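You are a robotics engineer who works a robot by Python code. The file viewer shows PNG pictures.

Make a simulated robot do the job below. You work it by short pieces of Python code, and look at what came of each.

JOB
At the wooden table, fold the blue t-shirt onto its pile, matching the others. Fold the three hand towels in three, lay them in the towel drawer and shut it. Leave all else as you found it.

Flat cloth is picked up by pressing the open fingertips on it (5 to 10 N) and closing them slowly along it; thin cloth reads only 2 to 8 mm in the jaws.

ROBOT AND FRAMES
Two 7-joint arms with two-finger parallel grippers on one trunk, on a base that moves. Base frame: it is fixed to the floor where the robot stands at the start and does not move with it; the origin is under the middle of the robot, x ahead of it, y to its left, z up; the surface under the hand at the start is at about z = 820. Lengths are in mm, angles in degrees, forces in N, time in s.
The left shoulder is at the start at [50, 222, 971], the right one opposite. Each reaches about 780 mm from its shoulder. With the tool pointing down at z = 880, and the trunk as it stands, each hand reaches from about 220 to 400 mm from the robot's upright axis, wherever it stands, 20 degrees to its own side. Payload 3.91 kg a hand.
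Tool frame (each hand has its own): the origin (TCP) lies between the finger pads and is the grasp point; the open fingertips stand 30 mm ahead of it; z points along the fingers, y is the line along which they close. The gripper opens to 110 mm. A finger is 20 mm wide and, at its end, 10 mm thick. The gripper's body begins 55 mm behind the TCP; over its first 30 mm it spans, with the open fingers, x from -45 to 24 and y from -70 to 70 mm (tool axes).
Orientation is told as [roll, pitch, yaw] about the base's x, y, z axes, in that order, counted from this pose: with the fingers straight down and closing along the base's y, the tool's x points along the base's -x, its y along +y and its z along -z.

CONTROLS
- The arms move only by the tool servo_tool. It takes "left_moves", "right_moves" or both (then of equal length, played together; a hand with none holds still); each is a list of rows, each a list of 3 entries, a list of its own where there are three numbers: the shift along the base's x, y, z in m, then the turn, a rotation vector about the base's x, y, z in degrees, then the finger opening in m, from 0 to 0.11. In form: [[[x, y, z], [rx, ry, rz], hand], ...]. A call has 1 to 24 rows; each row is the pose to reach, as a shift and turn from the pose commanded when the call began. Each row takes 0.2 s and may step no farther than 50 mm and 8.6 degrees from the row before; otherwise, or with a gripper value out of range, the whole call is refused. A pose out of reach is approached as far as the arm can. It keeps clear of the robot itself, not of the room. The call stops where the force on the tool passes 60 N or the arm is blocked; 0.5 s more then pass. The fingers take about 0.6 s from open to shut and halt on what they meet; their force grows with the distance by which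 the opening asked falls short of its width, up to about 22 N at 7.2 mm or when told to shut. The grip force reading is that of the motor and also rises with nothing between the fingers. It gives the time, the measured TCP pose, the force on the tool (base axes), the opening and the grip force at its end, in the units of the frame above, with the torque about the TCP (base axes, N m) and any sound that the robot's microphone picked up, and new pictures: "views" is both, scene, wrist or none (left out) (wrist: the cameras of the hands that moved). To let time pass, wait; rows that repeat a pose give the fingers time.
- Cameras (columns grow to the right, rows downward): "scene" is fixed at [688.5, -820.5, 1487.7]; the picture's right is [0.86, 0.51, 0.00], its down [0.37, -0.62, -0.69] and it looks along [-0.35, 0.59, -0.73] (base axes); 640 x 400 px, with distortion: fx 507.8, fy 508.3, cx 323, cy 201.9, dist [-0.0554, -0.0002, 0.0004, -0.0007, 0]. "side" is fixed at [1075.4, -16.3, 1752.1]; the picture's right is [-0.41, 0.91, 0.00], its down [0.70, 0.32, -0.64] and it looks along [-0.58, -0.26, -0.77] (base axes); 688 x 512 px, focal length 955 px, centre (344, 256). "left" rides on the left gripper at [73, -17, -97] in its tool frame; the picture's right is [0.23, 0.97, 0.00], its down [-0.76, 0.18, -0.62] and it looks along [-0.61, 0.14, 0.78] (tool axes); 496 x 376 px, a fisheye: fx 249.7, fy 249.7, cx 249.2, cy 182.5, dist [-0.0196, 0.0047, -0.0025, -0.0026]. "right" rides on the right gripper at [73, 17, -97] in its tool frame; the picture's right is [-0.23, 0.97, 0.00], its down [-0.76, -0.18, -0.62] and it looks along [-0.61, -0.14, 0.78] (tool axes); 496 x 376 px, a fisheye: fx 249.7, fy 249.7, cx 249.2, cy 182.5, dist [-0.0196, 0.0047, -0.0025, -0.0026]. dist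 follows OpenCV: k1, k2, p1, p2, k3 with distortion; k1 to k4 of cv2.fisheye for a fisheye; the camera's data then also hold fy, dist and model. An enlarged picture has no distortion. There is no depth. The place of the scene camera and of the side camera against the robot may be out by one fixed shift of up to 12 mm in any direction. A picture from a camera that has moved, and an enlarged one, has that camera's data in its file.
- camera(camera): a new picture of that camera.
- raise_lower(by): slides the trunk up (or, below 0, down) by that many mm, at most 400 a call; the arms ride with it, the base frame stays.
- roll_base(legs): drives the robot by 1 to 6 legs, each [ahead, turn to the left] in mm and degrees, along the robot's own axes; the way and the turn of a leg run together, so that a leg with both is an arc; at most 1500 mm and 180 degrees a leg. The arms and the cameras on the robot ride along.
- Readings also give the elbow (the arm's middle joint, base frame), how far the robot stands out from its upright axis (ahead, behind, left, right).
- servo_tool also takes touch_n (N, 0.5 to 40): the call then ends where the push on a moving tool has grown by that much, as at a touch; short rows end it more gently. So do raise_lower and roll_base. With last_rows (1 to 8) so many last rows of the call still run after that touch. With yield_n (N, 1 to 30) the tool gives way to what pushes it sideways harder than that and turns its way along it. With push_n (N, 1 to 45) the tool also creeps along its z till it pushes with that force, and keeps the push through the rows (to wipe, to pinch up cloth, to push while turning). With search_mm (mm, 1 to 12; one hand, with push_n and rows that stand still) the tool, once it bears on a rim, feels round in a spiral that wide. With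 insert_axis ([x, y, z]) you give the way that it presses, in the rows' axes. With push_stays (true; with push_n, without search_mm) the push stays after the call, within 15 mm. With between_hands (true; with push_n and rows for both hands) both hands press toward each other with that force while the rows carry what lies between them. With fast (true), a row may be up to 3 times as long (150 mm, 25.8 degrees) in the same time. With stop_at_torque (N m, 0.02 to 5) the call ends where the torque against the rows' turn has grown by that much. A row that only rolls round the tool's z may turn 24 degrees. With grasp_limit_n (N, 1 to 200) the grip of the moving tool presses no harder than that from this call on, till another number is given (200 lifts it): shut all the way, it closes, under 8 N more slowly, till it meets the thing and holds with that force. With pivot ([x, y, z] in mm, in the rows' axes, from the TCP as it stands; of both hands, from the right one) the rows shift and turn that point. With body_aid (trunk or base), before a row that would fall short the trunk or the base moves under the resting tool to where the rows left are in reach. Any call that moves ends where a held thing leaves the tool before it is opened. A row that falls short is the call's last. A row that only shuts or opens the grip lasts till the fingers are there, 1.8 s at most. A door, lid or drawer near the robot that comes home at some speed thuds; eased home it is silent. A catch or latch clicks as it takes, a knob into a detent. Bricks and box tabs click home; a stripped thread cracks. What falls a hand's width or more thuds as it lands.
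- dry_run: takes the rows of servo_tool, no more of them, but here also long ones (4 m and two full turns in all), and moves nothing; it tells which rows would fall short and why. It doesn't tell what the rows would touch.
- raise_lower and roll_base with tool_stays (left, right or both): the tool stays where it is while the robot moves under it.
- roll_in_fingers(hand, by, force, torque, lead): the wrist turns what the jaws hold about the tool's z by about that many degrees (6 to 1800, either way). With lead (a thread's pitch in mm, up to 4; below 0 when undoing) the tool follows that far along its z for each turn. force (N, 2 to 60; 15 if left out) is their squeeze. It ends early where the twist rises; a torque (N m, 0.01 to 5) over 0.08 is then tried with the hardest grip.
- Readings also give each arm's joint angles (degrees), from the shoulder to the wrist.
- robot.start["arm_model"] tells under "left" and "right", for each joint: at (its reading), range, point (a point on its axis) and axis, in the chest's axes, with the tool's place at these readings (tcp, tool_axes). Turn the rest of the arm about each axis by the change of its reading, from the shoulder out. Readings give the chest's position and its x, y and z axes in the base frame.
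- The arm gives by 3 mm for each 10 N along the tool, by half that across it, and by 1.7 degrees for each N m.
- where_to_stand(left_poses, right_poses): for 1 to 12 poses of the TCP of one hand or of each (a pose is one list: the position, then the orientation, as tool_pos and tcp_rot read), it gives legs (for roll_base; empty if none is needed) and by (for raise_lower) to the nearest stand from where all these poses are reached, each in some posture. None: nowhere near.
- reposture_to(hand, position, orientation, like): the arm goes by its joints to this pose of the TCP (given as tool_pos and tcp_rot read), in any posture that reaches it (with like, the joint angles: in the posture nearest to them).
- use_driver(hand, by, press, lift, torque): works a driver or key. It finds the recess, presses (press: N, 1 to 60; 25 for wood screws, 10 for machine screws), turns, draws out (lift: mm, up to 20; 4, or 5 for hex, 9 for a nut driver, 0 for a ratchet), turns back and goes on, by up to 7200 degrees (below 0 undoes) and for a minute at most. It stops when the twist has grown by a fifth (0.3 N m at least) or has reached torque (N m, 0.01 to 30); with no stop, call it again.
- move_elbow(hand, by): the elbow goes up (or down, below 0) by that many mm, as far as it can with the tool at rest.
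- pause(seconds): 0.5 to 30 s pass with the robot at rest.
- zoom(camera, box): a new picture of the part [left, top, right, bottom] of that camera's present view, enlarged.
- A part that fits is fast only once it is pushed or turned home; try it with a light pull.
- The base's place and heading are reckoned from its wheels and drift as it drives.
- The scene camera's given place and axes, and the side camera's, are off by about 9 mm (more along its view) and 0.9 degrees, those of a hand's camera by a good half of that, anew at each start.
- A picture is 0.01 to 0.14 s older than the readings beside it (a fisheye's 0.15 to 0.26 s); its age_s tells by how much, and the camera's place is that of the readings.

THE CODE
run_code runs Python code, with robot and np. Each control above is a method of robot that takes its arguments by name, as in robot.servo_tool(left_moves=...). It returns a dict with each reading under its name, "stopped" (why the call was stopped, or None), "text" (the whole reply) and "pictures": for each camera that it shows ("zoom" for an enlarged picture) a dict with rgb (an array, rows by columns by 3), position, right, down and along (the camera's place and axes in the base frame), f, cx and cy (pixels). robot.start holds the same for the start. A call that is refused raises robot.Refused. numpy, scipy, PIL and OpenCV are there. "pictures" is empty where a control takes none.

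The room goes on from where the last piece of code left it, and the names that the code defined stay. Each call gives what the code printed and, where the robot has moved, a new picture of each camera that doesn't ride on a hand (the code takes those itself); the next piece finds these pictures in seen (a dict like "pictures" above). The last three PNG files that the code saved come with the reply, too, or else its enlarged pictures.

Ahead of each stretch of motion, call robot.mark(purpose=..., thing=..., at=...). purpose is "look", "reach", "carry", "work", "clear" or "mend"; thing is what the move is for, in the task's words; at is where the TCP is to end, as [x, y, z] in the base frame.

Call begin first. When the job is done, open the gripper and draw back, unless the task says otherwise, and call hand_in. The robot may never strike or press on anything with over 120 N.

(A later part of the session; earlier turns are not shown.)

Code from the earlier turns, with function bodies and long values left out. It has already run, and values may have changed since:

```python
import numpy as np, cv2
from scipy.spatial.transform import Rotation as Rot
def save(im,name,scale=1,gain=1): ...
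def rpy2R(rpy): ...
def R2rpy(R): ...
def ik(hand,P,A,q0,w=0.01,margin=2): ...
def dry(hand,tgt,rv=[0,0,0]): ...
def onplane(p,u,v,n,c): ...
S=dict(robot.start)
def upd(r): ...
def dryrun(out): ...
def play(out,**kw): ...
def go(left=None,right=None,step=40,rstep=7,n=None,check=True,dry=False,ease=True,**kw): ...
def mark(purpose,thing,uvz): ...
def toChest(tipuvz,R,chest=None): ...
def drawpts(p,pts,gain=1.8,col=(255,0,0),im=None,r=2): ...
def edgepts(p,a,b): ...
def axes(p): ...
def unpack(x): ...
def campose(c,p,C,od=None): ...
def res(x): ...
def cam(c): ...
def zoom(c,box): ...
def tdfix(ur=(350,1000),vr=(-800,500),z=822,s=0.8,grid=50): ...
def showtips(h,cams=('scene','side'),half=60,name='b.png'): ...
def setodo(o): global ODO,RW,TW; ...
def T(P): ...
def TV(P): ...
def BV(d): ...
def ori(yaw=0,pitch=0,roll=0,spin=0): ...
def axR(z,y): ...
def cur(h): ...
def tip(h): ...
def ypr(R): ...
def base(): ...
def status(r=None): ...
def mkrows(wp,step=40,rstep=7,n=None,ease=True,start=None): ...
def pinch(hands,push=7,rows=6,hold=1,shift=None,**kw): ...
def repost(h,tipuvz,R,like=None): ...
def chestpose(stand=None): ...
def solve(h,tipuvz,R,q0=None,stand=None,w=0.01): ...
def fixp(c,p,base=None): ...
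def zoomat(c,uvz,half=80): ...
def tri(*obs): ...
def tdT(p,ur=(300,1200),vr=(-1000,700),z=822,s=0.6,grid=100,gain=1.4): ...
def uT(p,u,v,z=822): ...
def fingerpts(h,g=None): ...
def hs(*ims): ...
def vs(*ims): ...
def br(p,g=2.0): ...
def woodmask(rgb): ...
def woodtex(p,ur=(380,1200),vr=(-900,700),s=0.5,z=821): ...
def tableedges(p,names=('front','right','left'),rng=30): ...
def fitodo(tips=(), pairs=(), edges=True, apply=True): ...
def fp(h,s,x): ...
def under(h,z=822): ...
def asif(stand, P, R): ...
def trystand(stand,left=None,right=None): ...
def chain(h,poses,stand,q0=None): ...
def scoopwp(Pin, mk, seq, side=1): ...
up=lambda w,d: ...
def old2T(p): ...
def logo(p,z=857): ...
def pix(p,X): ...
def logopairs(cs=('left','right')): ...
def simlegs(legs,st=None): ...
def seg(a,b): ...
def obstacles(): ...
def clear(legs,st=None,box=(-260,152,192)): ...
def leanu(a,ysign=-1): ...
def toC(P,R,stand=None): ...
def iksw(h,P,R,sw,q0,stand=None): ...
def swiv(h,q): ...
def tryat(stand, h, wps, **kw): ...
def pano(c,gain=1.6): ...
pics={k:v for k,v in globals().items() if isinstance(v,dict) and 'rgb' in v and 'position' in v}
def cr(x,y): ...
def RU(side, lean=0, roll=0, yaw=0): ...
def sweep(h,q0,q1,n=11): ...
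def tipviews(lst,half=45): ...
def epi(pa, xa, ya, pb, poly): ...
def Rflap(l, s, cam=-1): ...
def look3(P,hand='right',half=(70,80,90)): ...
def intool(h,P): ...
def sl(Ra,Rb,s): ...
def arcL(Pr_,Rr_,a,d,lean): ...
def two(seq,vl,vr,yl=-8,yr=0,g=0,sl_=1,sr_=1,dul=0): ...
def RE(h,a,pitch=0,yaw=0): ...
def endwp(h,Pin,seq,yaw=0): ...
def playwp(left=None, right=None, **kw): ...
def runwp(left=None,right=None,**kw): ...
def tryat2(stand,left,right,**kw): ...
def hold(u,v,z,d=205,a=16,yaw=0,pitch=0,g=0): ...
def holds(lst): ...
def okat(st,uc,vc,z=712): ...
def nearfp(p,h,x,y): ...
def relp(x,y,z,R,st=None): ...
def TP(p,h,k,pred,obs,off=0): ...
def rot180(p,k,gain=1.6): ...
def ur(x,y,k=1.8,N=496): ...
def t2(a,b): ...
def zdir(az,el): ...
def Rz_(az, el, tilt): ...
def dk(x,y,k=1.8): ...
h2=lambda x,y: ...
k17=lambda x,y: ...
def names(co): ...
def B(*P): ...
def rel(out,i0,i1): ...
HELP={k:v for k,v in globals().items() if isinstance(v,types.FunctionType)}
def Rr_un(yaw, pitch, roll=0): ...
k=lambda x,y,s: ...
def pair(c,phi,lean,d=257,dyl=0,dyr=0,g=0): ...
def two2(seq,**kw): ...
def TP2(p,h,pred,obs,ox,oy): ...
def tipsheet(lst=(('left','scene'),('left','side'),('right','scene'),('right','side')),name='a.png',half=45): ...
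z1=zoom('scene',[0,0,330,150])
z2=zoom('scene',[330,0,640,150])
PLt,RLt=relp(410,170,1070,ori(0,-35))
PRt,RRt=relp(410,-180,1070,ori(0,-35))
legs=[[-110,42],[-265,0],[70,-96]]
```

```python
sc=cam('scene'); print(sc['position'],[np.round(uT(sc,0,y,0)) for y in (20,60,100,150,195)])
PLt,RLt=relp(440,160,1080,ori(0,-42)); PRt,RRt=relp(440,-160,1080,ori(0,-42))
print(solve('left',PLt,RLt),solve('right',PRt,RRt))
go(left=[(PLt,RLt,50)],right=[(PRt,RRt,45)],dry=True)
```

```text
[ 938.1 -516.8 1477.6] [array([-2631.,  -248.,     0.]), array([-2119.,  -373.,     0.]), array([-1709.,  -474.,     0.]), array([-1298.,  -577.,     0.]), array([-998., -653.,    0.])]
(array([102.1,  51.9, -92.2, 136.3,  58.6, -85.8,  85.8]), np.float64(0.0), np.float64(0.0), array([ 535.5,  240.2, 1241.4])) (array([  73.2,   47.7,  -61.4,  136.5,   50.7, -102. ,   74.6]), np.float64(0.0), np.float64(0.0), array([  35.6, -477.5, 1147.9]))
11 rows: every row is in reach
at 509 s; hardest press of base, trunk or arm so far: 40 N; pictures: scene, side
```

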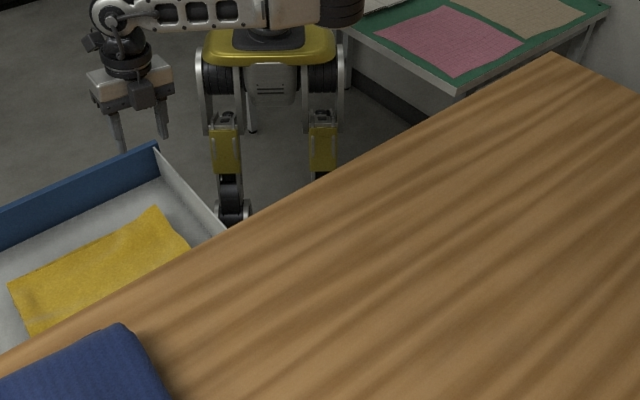

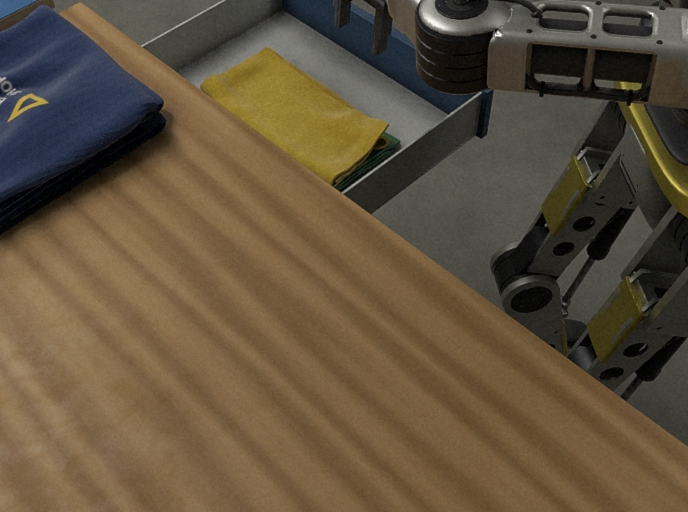

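```python
mark('reach','white hand towel',(700,-1700,950))
go(left=[(PLt,RLt,50)],right=[(PRt,RRt,45)])
legs=[[-110,42],[-290,0],[70,-96]]; clear(legs)
r=upd(robot.roll_base(legs=legs)); print(r['stopped']); status(); print(S['stands out'])
pl=cam('left'); pr=cam('right'); pics['aisleL']=pl; pics['aisleR']=pr
save(rot180(pl,2),'a.png'); save(rot180(pr,2),'b.png')
```

```text
end [-267.8  -23.5  -89.8] {'handle': (219, 272, 272), 'drawer': (12, 72, 147), 'rail': (151, 274, 541), 'green': (-2, 0, 88), 'blue': (740, 775, 868), 'legR': (665, 698, 798)}
None
left tip [ -82.9 -451.1 1080.6] ypr [-87.5 -42.    0.2] F [-0.4  0.8 -0.1] open 49.9 gf 0.1 q [107  52 -97 136  60 -84  87] elb [ 191. -239. 1255.]
right tip [-403.1 -465.1 1081.1] ypr [-87.5 -41.9  -0. ] F [-0.1  0.8  0.5] open 45.2 gf 0.1 q [ 84  51 -72 136  55 -96  79] elb [-690. -292. 1184.]
t 520.3 base [-262.1  -17.5  -87.7] chest z 1199.7
[450.0, 290.0, 500.0, 500.0]
at 520 s; hardest press of base, trunk or arm so far: 40 N; pictures: scene, side, a.png, b.png
```

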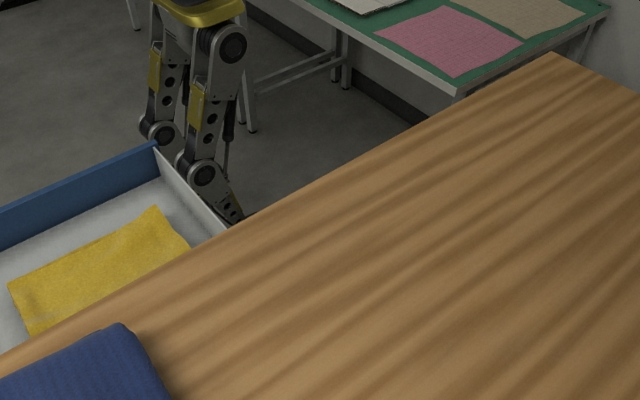

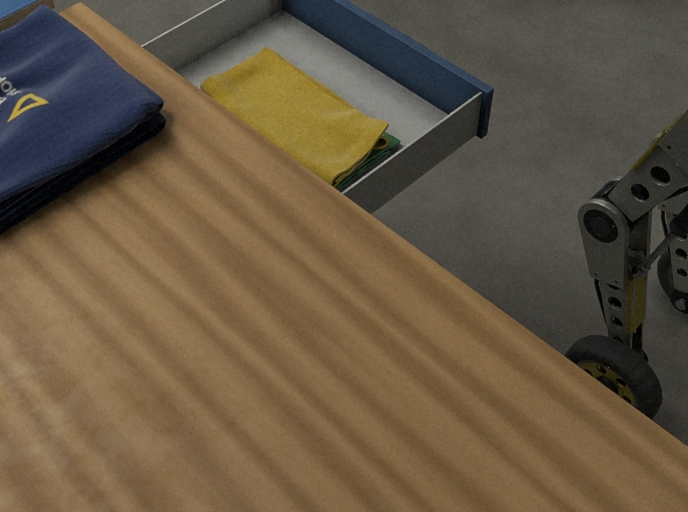

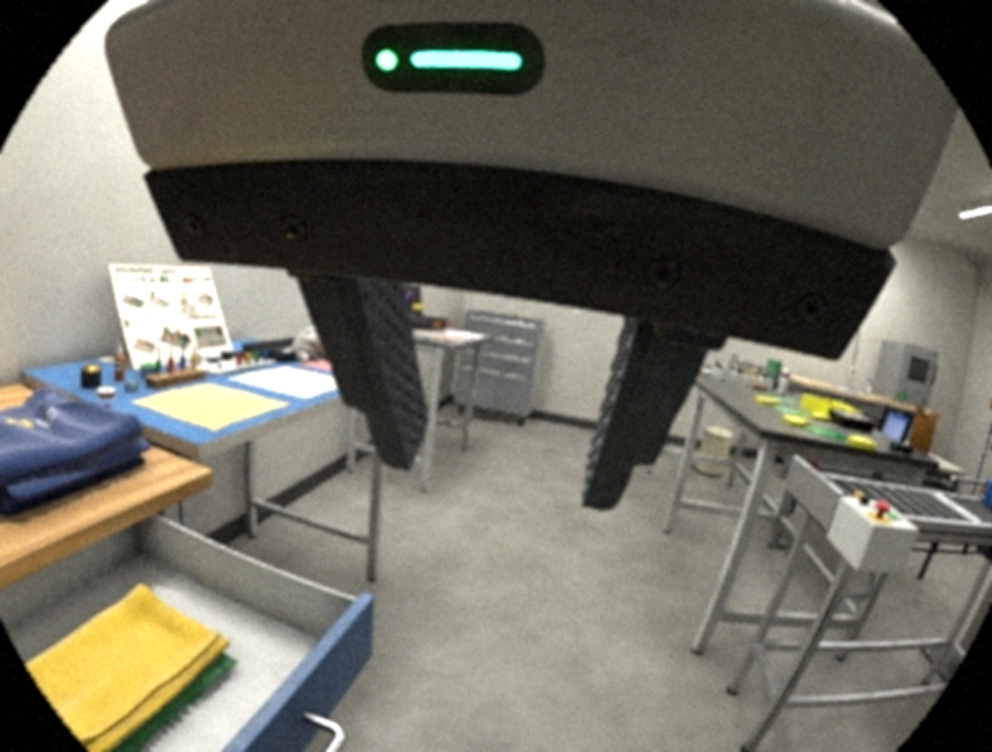

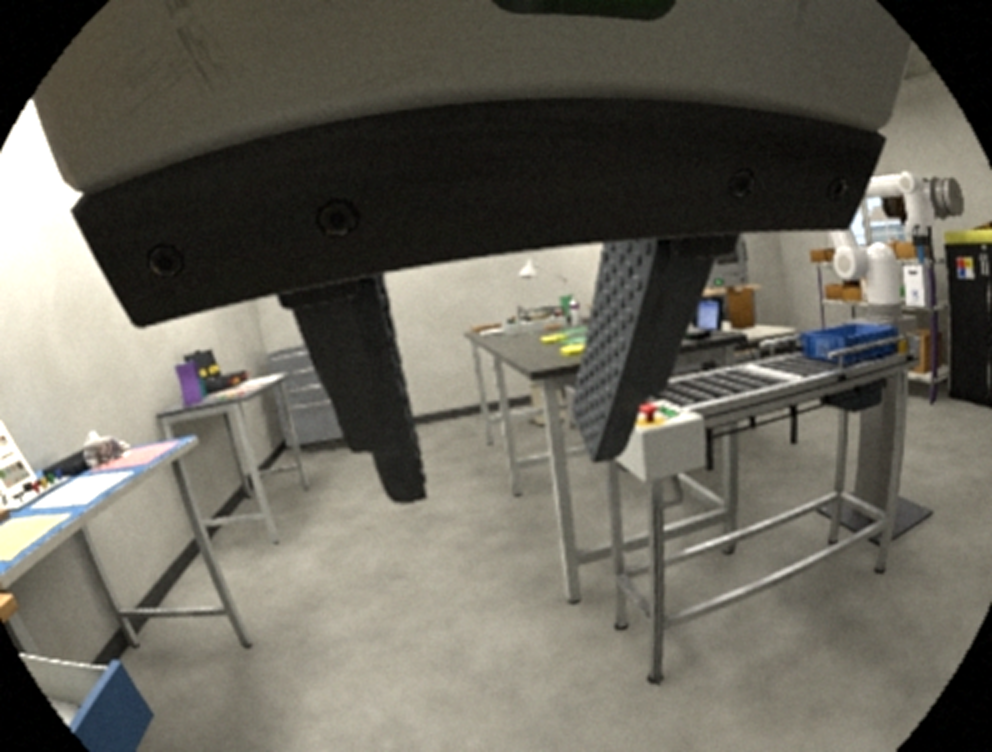

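```python
def u2(x,y,s=2,W=496,H=376): return (W-1-((x+0.5)/s-0.5),H-1-((y+0.5)/s-0.5))
HELP['u2']=u2
print('table corner',np.round(uT(pl,*u2(211,470),820)),np.round(uT(pr,*u2(12,598),820)),' drawer corner',np.round(uT(pl,*u2(371,594),790)),np.round(uT(pr,*u2(117,660),790)))
for n,a,b in [('conv1',(748,752),(655,681)),('conv2',(733,692),(620,628)),('grey1',(697,653),(572,601)),('grey2',(668,532),(517,495)),('blueleg',(373,581),(247,646))]:
    print(n,np.round(uT(pl,*u2(*a),0)),np.round(uT(pr,*u2(*b),0)))
print('box',tri((pl,)+u2(881,510),(pr,)+u2(647,410)),'greycorner',tri((pl,)+u2(765,433),(pr,)+u2(530,378)),'conv corner',np.round(uT(pl,*u2(795,457),790)))
zl=zoomat('left',(780,-1730,890),28); zr=zoomat('right',(780,-1730,890),28)
save(np.hstack([rot180(zl,1.5),rot180(zr,1.5)]),'a.png')
```

```text
table corner [ 417. -841.  820.] [ 420. -844.  820.]  drawer corner [  84. -741.  790.] [  90. -749.  790.]
conv1 [ -831. -1323.     0.] [ -821. -1328.     0.]
conv2 [ -827. -1618.     0.] [ -814. -1621.     0.]
grey1 [ -715. -1832.     0.] [ -706. -1850.     0.]
grey2 [ -703. -2950.     0.] [ -692. -2972.     0.]
blueleg [  557. -1833.     0.] [  581. -1857.     0.]
box (array([ -757.3, -1181. ,   869.7]), array([3.9, 3.9])) greycorner (array([ -634.7, -1699.3,   883.5]), array([1.4, 1.4])) conv corner [ -844. -1893.   790.]
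at 520 s; hardest press of base, trunk or arm so far: 40 N; pictures: a.png
```

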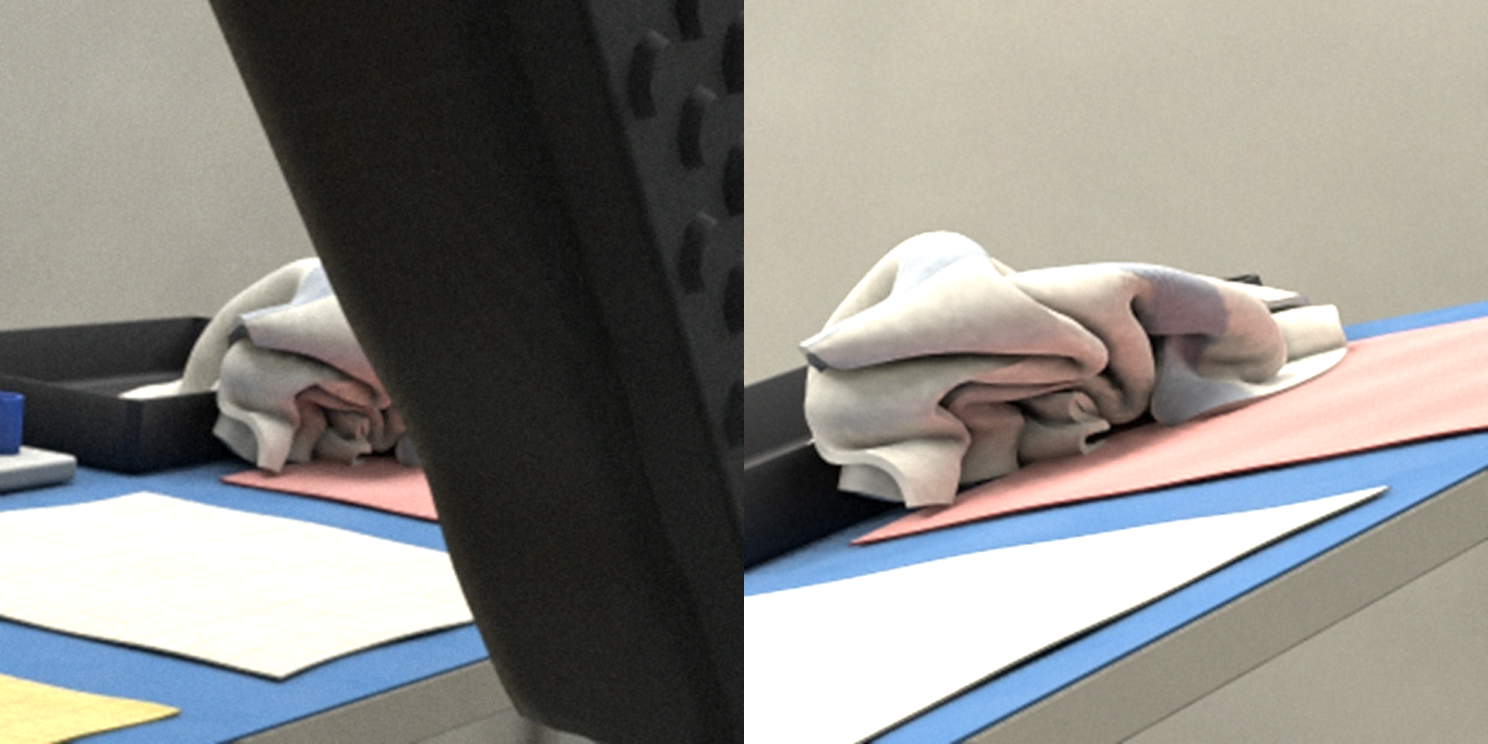

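```python
legs=[[1120,-1],[745,79]]; clear(legs[:1]); clear(legs)
mark('reach','white hand towel',(700,-1700,950))
r=upd(robot.roll_base(legs=legs)); print(r['stopped']); status()
pl=cam('left'); pr=cam('right'); pics['blL']=pl; pics['blR']=pr
save(rot180(pl,2),'a.png'); save(rot180(pr,2),'b.png')
```

```text
end [ -226.4 -1136.9   -88.7] {'handle': (281, 69, 299), 'drawer': (143, 104, 141), 'rail': (530, 511, 511), 'green': (75, 215, 1198), 'blue': (872, 461, 461), 'legR': (801, 461, 461)}
end [  223.  -1657.1    -9.7] {'handle': (281, 69, 844), 'drawer': (143, 104, 652), 'rail': (530, 511, 648), 'green': (75, 309, 1749), 'blue': (872, 25, 25), 'legR': (801, 461, 642)}
None
left tip [  682.9 -1619.2  1081. ] ypr [-13.1 -42.    0.2] F [-1.6  0.1  1.6] open 49.9 gf 0.1 q [107  52 -97 136  60 -84  87] elb [  553. -1298.  1255.]
right tip [  611.1 -1931.5  1081.2] ypr [-13.1 -41.9   0. ] F [ 1.2 -0.8  1.4] open 45.2 gf 0.0 q [ 84  51 -72 136  55 -96  79] elb [  366. -2162.  1184.]
t 530.0 base [  217.6 -1672.8   -12.8] chest z 1199.7
at 530 s; hardest press of base, trunk or arm so far: 40 N; pictures: scene, side, a.png, b.png
```

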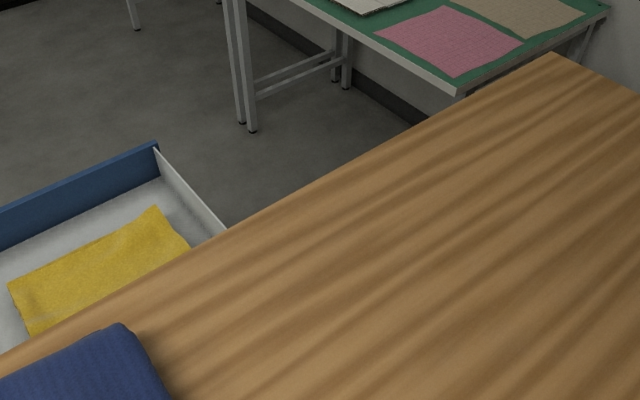

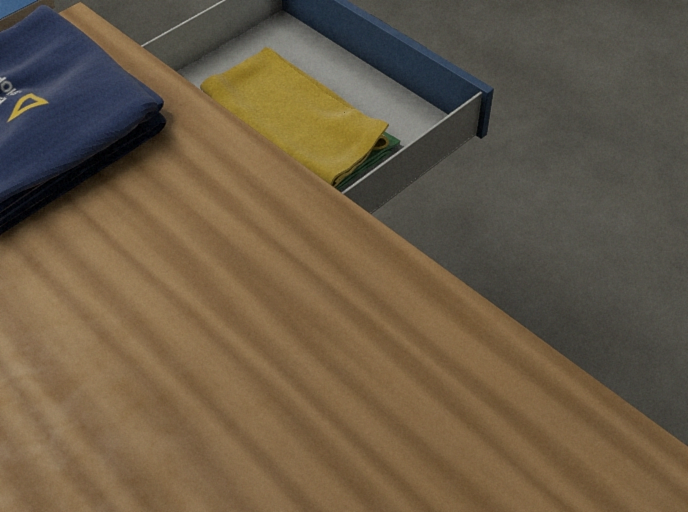

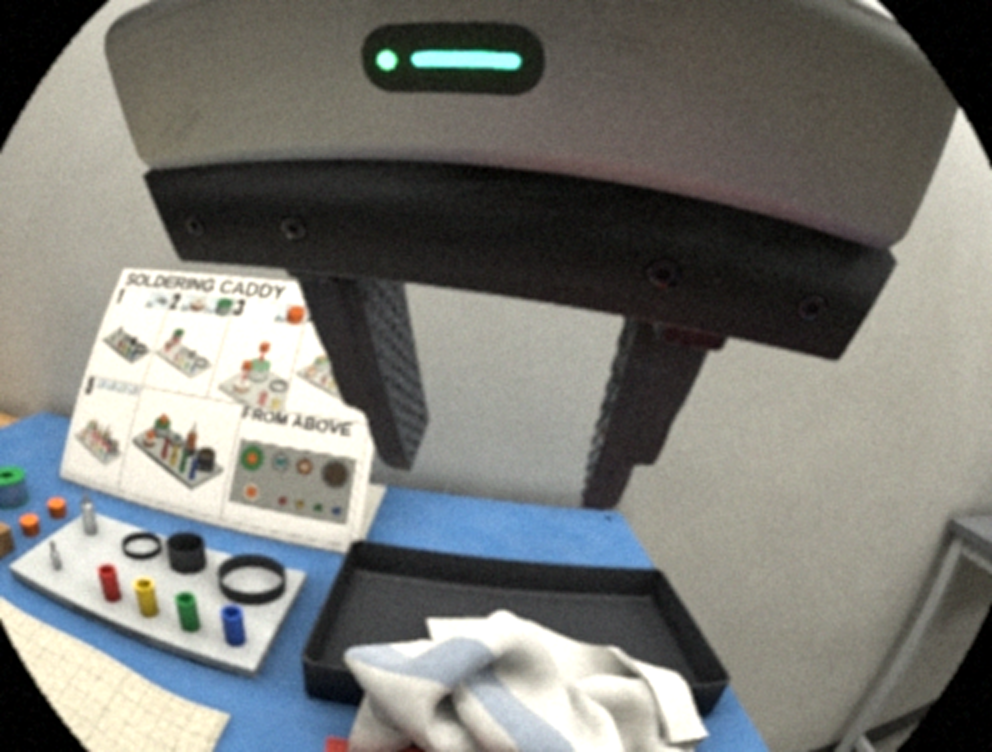

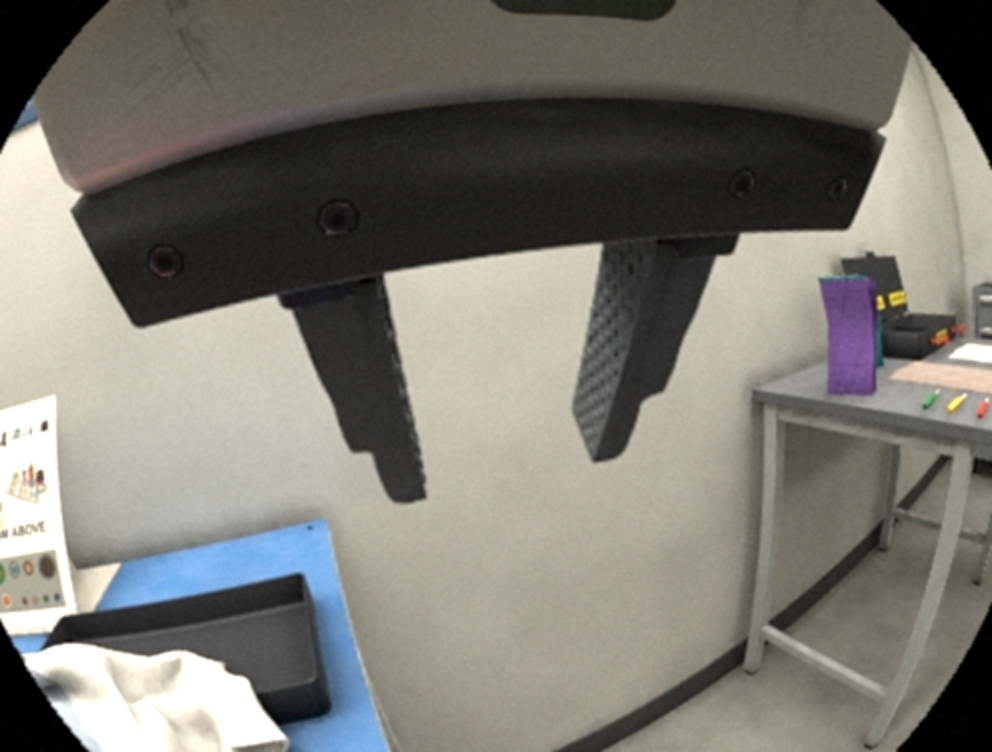

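```python
print('tray far right top',tri((pl,)+u2(657,569),(pr,)+u2(302,575)))
print('table far right',tri((pl,)+u2(621,512),(pr,)+u2(327,520)))
print('towel corner R',tri((pl,)+u2(705,735),(pr,)+u2(288,742)))
print('towel top',tri((pl,)+u2(502,611),(pr,)+u2(72,644)))
print([np.round(uT(pl,*u2(*p),865)) for p in [(305,660),(727,680),(352,543),(657,569)]])
```

```text
tray far right top (array([  958.2, -1828.9,   887.8]), array([0.1, 0.1]))
table far right (array([ 1187.6, -1865.2,   850.9]), array([0.1, 0.1]))
towel corner R (array([  742.5, -1798.3,   871.7]), array([0.3, 0.3]))
towel top (array([  788.9, -1647.7,   950.2]), array([1.4, 1.4]))
[array([  805., -1520.,   865.]), array([  806., -1849.,   865.]), array([  989., -1517.,   865.]), array([  997., -1850.,   865.])]
at 530 s; hardest press of base, trunk or arm so far: 40 N; pictures: none, as the robot has not moved
```

```python
WL=[((700,-1590,1050),ori(-10,-8),46)]; WR=[((690,-1820,1040),ori(-5,-8),42)]
go(left=WL,right=WR,dry=True)
mark('reach','white hand towel',(742,-1798,872))
go(left=WL,right=WR); status()
pl=cam('left'); pr=cam('right'); pics['wL']=pl; pics['wR']=pr
zl=zoomat('left',(760,-1680,890),115); zr=zoomat('right',(760,-1690,890),115)
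save(np.hstack([rot180(pl,1.5,1.2),rot180(pr,1.5,1.2)]),'a.png'); save(rot180(zl,2.2,1.25),'b.png'); save(rot180(zr,2.2,1.25),'c.png')
```

```text
6 rows: every row is in reach
left tip [  700.6 -1590.7  1050.4] ypr [-10.   -7.9  -0.1] F [-1.9  0.6 -0.1] open 46.8 gf 0.1 q [104  48 -94 108  94 -89  63] elb [  567. -1316.  1249.]
right tip [  690.1 -1820.6  1040.3] ypr [-4.9 -7.9 -0.1] F [-1.5 -0.3  0.5] open 42.1 gf 0.2 q [  86   17  -73   86   78 -101   59] elb [  485. -2035.  1184.]
t 532.2 base [  218.  -1672.9   -12.8] chest z 1199.6
at 532 s; hardest press of base, trunk or arm so far: 40 N; pictures: scene, side, a.png, b.png, c.png
```

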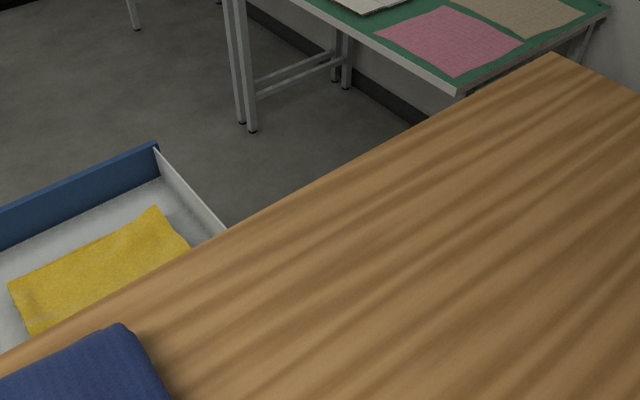

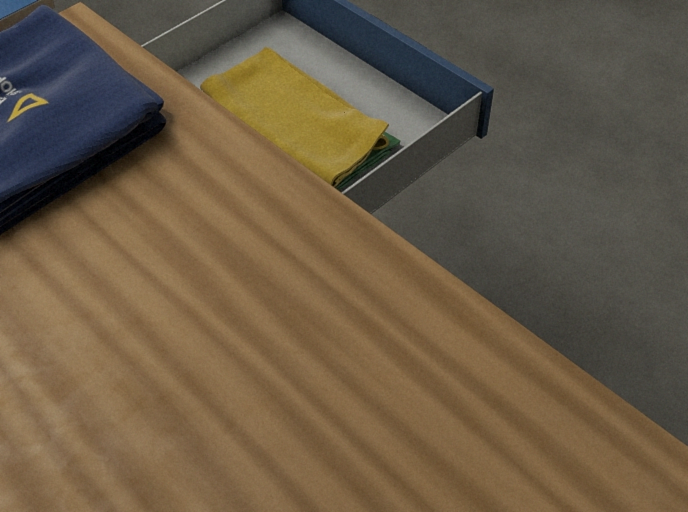

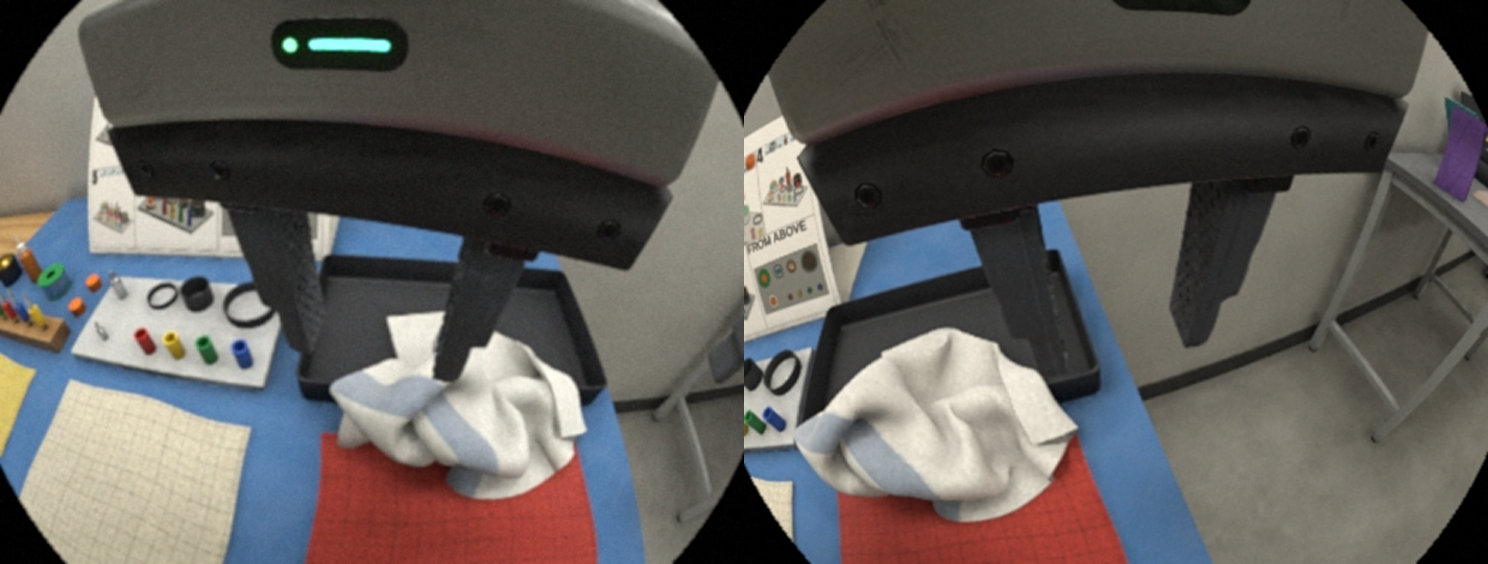

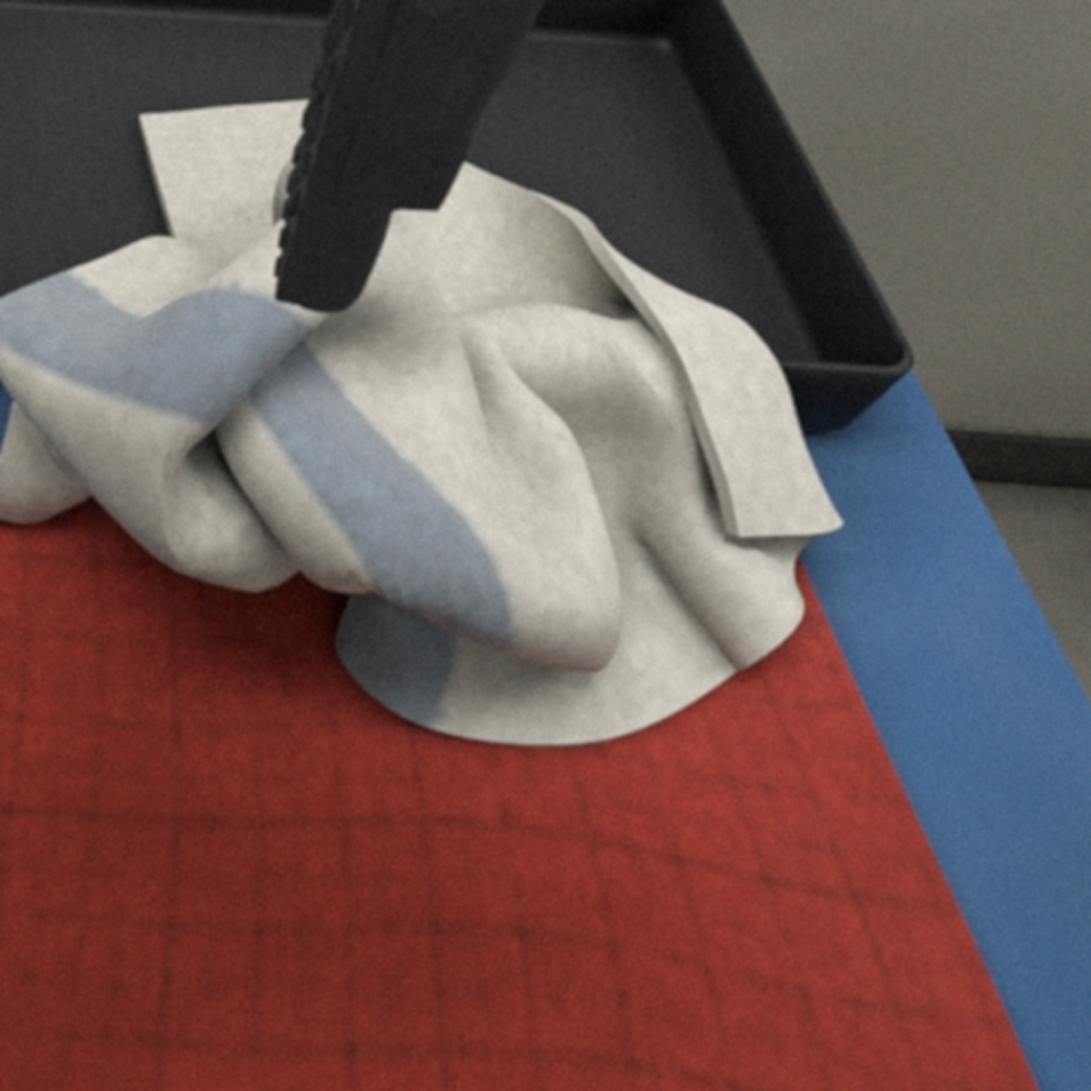

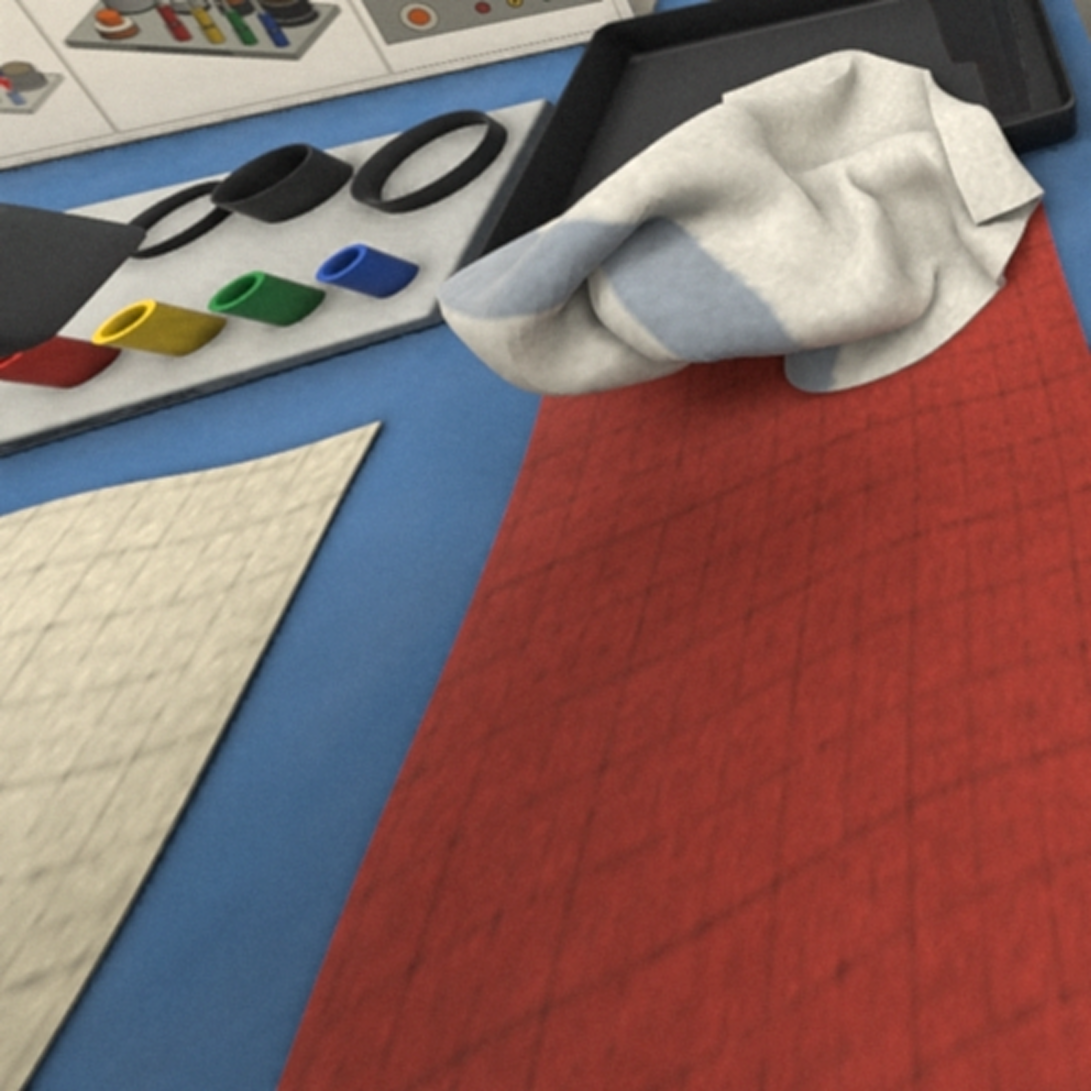

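```python
zl1=zoomat('left',(770,-1770,885),50); zr1=zoomat('right',(770,-1770,885),55)
zl2=zoomat('left',(860,-1640,880),60); zr2=zoomat('right',(830,-1690,900),60)
save(np.hstack([rot180(zl1,1.6,1.25),rot180(zr1,1.6,1.25)]),'a.png'); save(np.hstack([rot180(zl2,1.6,1.25),rot180(zr2,1.6,1.25)]),'b.png')
```

```text
at 532 s; hardest press of base, trunk or arm so far: 40 N; pictures: a.png, b.png
```

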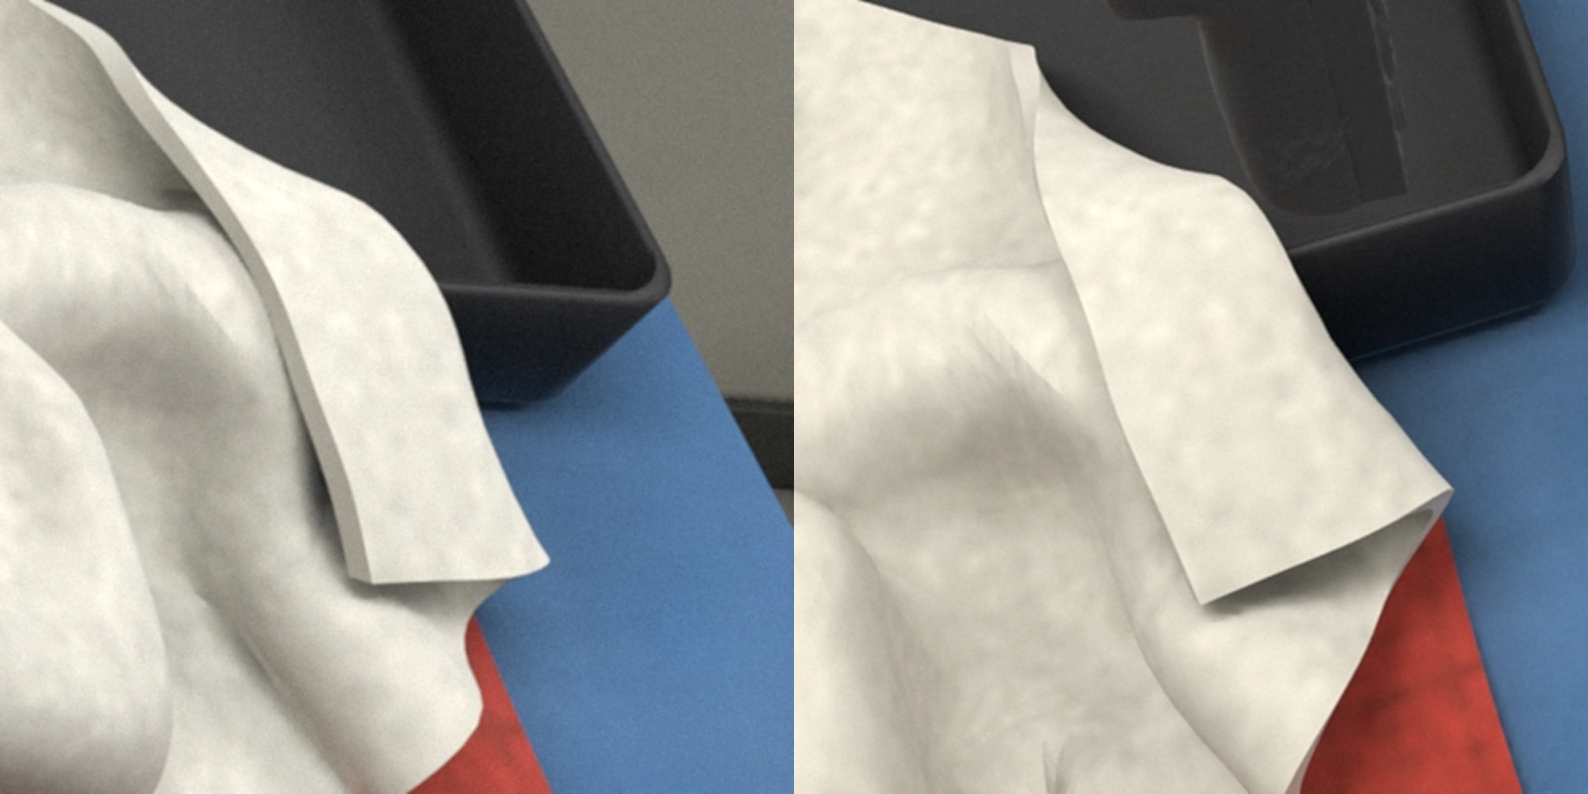

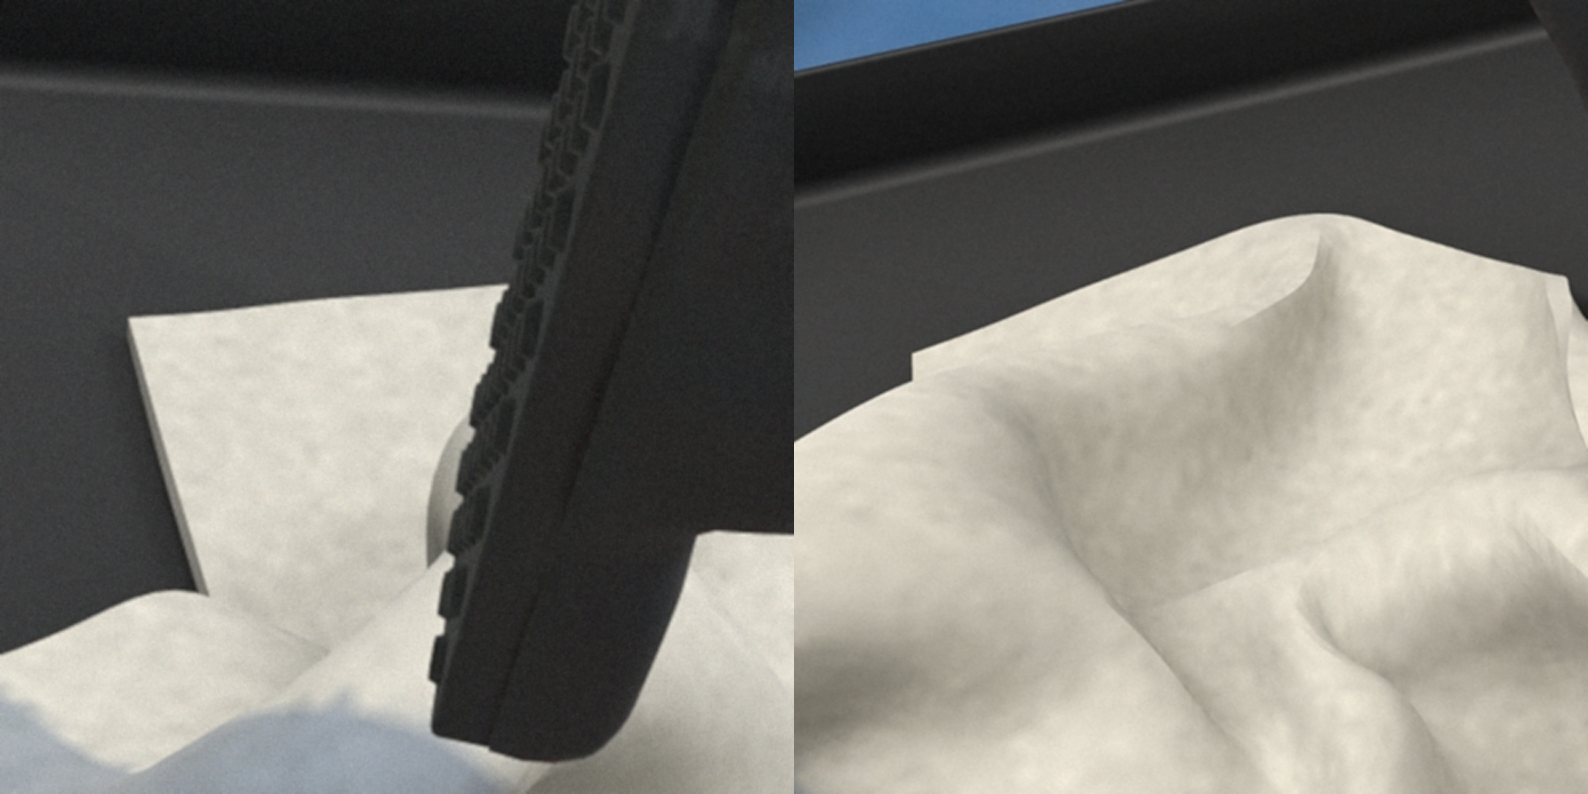

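```python
def uz(x,y,s=1.6,off=0): return ur(x-off,y,s)
HELP['uz']=uz
O=794
print('P',tri((zl1,)+uz(372,582),(zr1,)+uz(1202,603,off=O)))
print('fold',tri((zl1,)+uz(548,561),(zr1,)+uz(1452,490,off=O)))
eR=[uz(*p,off=O) for p in [(1202,603),(1160,510),(1115,405),(1080,305),(1050,225),(1036,170),(1036,100),(1033,47),(960,25),(860,0)]]
for p in [(362,520),(335,430),(305,350),(270,270),(220,195),(165,120),(110,40),(45,0)]: print('short',p,epi(zl1,*uz(*p),zr1,eR))
print('Q',tri((zl2,)+uz(130,318),(zr2,)+uz(913,353,off=O)))
eR2=[uz(*p,off=O) for p in [(913,353),(1000,322),(1120,277),(1250,225),(1320,213),(1400,232),(1565,277)]]
for p in [(240,310),(330,298),(500,286)]: print('Qedge',p,epi(zl2,*uz(*p),zr2,eR2))
print('cream corner',tri((pl,)+u2(250,427,1.5),(zr,)+ur(381,422,2.2)))
print('tray corner top',tri((zl1,)+uz(668,290),(zr1,)+uz(1562,165,off=O)),'bottom',tri((zl1,)+uz(545,400),(zr1,)+uz(1570,285,off=O)))
```

```text
P (array([  731.5, -1760.9,   885.1]), array([0.3, 0.3]))
fold (array([  742.5, -1798.6,   872. ]), array([0.3, 0.3]))
short (362, 520) (array([  738.1, -1759.3,   890.8]), np.float64(0.1))
short (335, 430) (array([  749.2, -1756.8,   896.7]), np.float64(0.0))
short (305, 350) (array([  760.4, -1754.4,   900.7]), np.float64(0.1))
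short (270, 270) (array([  772.9, -1752.3,   902.6]), np.float64(0.1))
short (220, 195) (array([  787.5, -1749.4,   901.1]), np.float64(0.1))
short (165, 120) (array([  805. , -1746.8,   897.1]), np.float64(0.0))
short (110, 40) (array([  828.8, -1746.5,   888.6]), np.float64(0.1))
short (45, 0) (array([  849.4, -1744.1,   873.8]), np.float64(0.1))
Q (array([  891. , -1601.3,   859.2]), array([1.1, 1.1]))
Qedge (240, 310) (array([  880.6, -1619. ,   872.7]), np.float64(0.0))
Qedge (330, 298) (array([  890. , -1634.9,   866.8]), np.float64(0.1))
Qedge (500, 286) (array([  892.3, -1663.5,   870. ]), np.float64(0.0))
cream corner (array([  744. , -1480.3,   853.3]), array([0.9, 0.9]))
tray corner top (array([  784. , -1829.4,   887. ]), array([0.1, 0.1])) bottom (array([  784.5, -1828.6,   847.5]), array([0.9, 0.9]))
at 532 s; hardest press of base, trunk or arm so far: 40 N; pictures: none, as the robot has not moved
```

```python
aL,aR=pics['aisleL'],pics['aisleR']
print('front-left',np.round(uT(aL,*u2(198,446),850)),'back-left',np.round(uT(aL,*u2(22,370),850)),'front-right',np.round(uT(aR,*u2(196,439),850)),'edge',np.round(uT(aR,*u2(0,579),850)),np.round(uT(aL,*u2(335,393),850)))
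print('cream far right (aisle)',np.round(uT(aL,*u2(270,366),851)))
sc=cam('scene'); sd=cam('side')
print('hip',tri((sc,250,124),(sd,463,160)),tri((sc,361,84),(sd,635,262)))
for stand in [(218,-1673,-13),(218,-1673,-25),(240,-1680,-23)]:
    b=base(); Rz=Rot.from_euler('z',b[2]-stand[2],degrees=True).as_matrix()
    for side in (1,-1):
        P=Rz@(np.array([878,-1620,857.])-[stand[0],stand[1],0])+[b[0],b[1],0]
        print(stand,side,solve('left',P,Rz@RU(side,-4.6))[:3])
```

```text
front-left [ 449. -844.  850.] back-left [1176. -839.  850.] front-right [  479. -1864.   850.] edge [ 452. -856.  850.] [  482. -1338.   850.]
cream far right (aisle) [  786. -1464.   851.]
hip (array([ 278.8, -146.7,  886.1]), array([12.8, 12.8])) (array([283.7, 112. , 887.1]), array([2.8, 2.8]))
(218, -1673, -13) 1 (array([ 78.2,   2.5, -89. ,   7.8,  89.2, -80.8, 108.3]), np.float64(16.3), np.float64(1.9))
(218, -1673, -13) -1 (array([ 78.7,   2.5, -97. ,   7.8,  97.2, -80.2, -71.8]), np.float64(16.3), np.float64(1.9))
(218, -1673, -25) 1 (array([ 79.6,  30.6, -97.4,  38.5,  96.9, -79. , 122.4]), np.float64(0.0), np.float64(0.0))
(218, -1673, -25) -1 (array([ 78.7,  30.7, -94.8,  38.4,  94.8, -79.7, -57.6]), np.float64(0.0), np.float64(0.0))
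(240, -1680, -23) 1 (array([ 80.5,  33.3, -98.8,  48.4,  96.3, -77.8, 127.6]), np.float64(0.0), np.float64(0.0))
(240, -1680, -23) -1 (array([ 79.3,  33.4, -96. ,  48.3,  94.1, -78.8, -52.3]), np.float64(0.0), np.float64(0.0))
at 532 s; hardest press of base, trunk or arm so far: 40 N; pictures: none, as the robot has not moved
```

```python
mark('reach','white hand towel',(878,-1620,857))
r=upd(robot.roll_base(legs=[[10,-12]])); print(r['stopped']); status()
RQ=RU(-1,-4.6,0,0)
print(solve('left',(878,-1620,900),RQ))
Rl0=cur('left')[1]
WL=[((800,-1650,1030),sl(Rl0,RQ,0.55),42),((868,-1622,975),RQ,40),((878,-1620,915),RQ,40)]
go(left=WL,dry=True)
```

```text
None
left tip [  716.9 -1697.2  1049.8] ypr [-22.3  -7.9  -0.1] F [-2.2  0.7 -0.8] open 46.8 gf 0.1 q [104  48 -95 108  94 -89  62] elb [  644. -1401.  1251.]
right tip [  657.4 -1920.1  1039.5] ypr [-17.2  -7.9  -0.1] F [-0.8 -0.2  0.1] open 42.1 gf 0.1 q [  86   17  -73   86   78 -101   59] elb [  412. -2087.  1184.]
t 533.7 base [  229.9 -1679.7   -25.1] chest z 1200.2
(array([ 83.8,  36.4, -96. ,  49.6,  95.4, -83. , -52.1]), np.float64(0.0), np.float64(0.0), array([  661.1, -1459.8,  1171.2]))
13 rows: every row is in reach
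at 534 s; hardest press of base, trunk or arm so far: 40 N; pictures: scene, side
```

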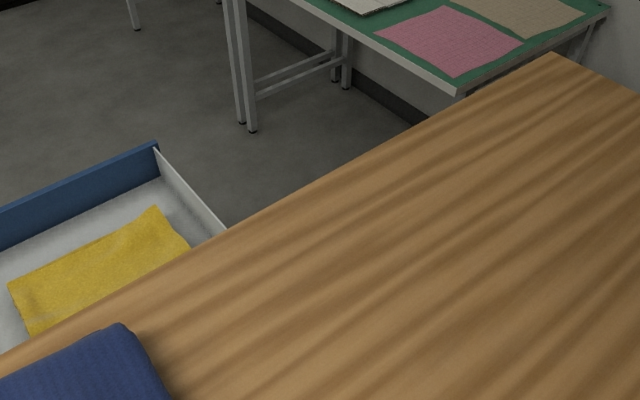

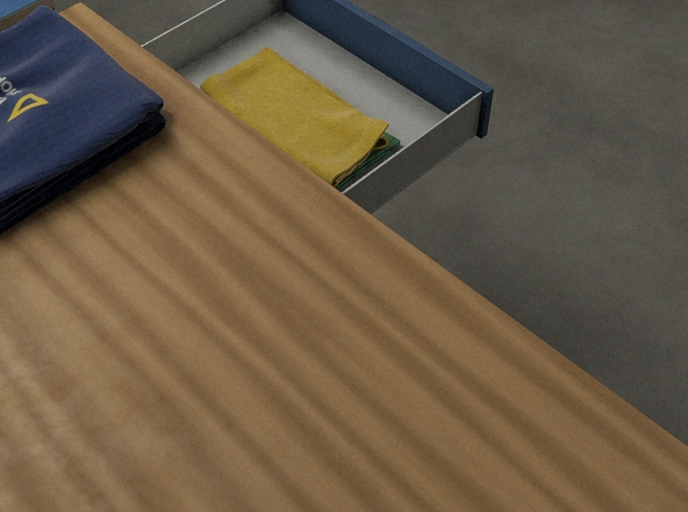

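```python
q0=zoomat('left',(880,-1620,860),60)
go(left=WL); status()
q1=zoomat('left',(878,-1625,858),85); pl=cam('left')
save(np.hstack([rot180(q0,1.6,1.25),rot180(q1,1.6,1.25)]),'a.png'); save(pl['rgb'],'b.png',2,1.3)
```

```text
left tip [  878.  -1619.8   915. ] ypr [-90.1   0.1  -4.6] F [0.5 1.2 0.2] open 41.0 gf 0.1 q [ 85  37 -95  51  95 -85 -52] elb [  662. -1457.  1177.]
right tip [  657.4 -1920.1  1039.6] ypr [-17.2  -7.9  -0.1] F [-1.1  0.1  0.4] open 42.1 gf 0.1 q [  86   17  -73   86   78 -101   59] elb [  412. -2087.  1184.]
t 536.8 base [  230.  -1679.6   -25.1] chest z 1200.4
at 537 s; hardest press of base, trunk or arm so far: 40 N; pictures: scene, side, a.png, b.png
```

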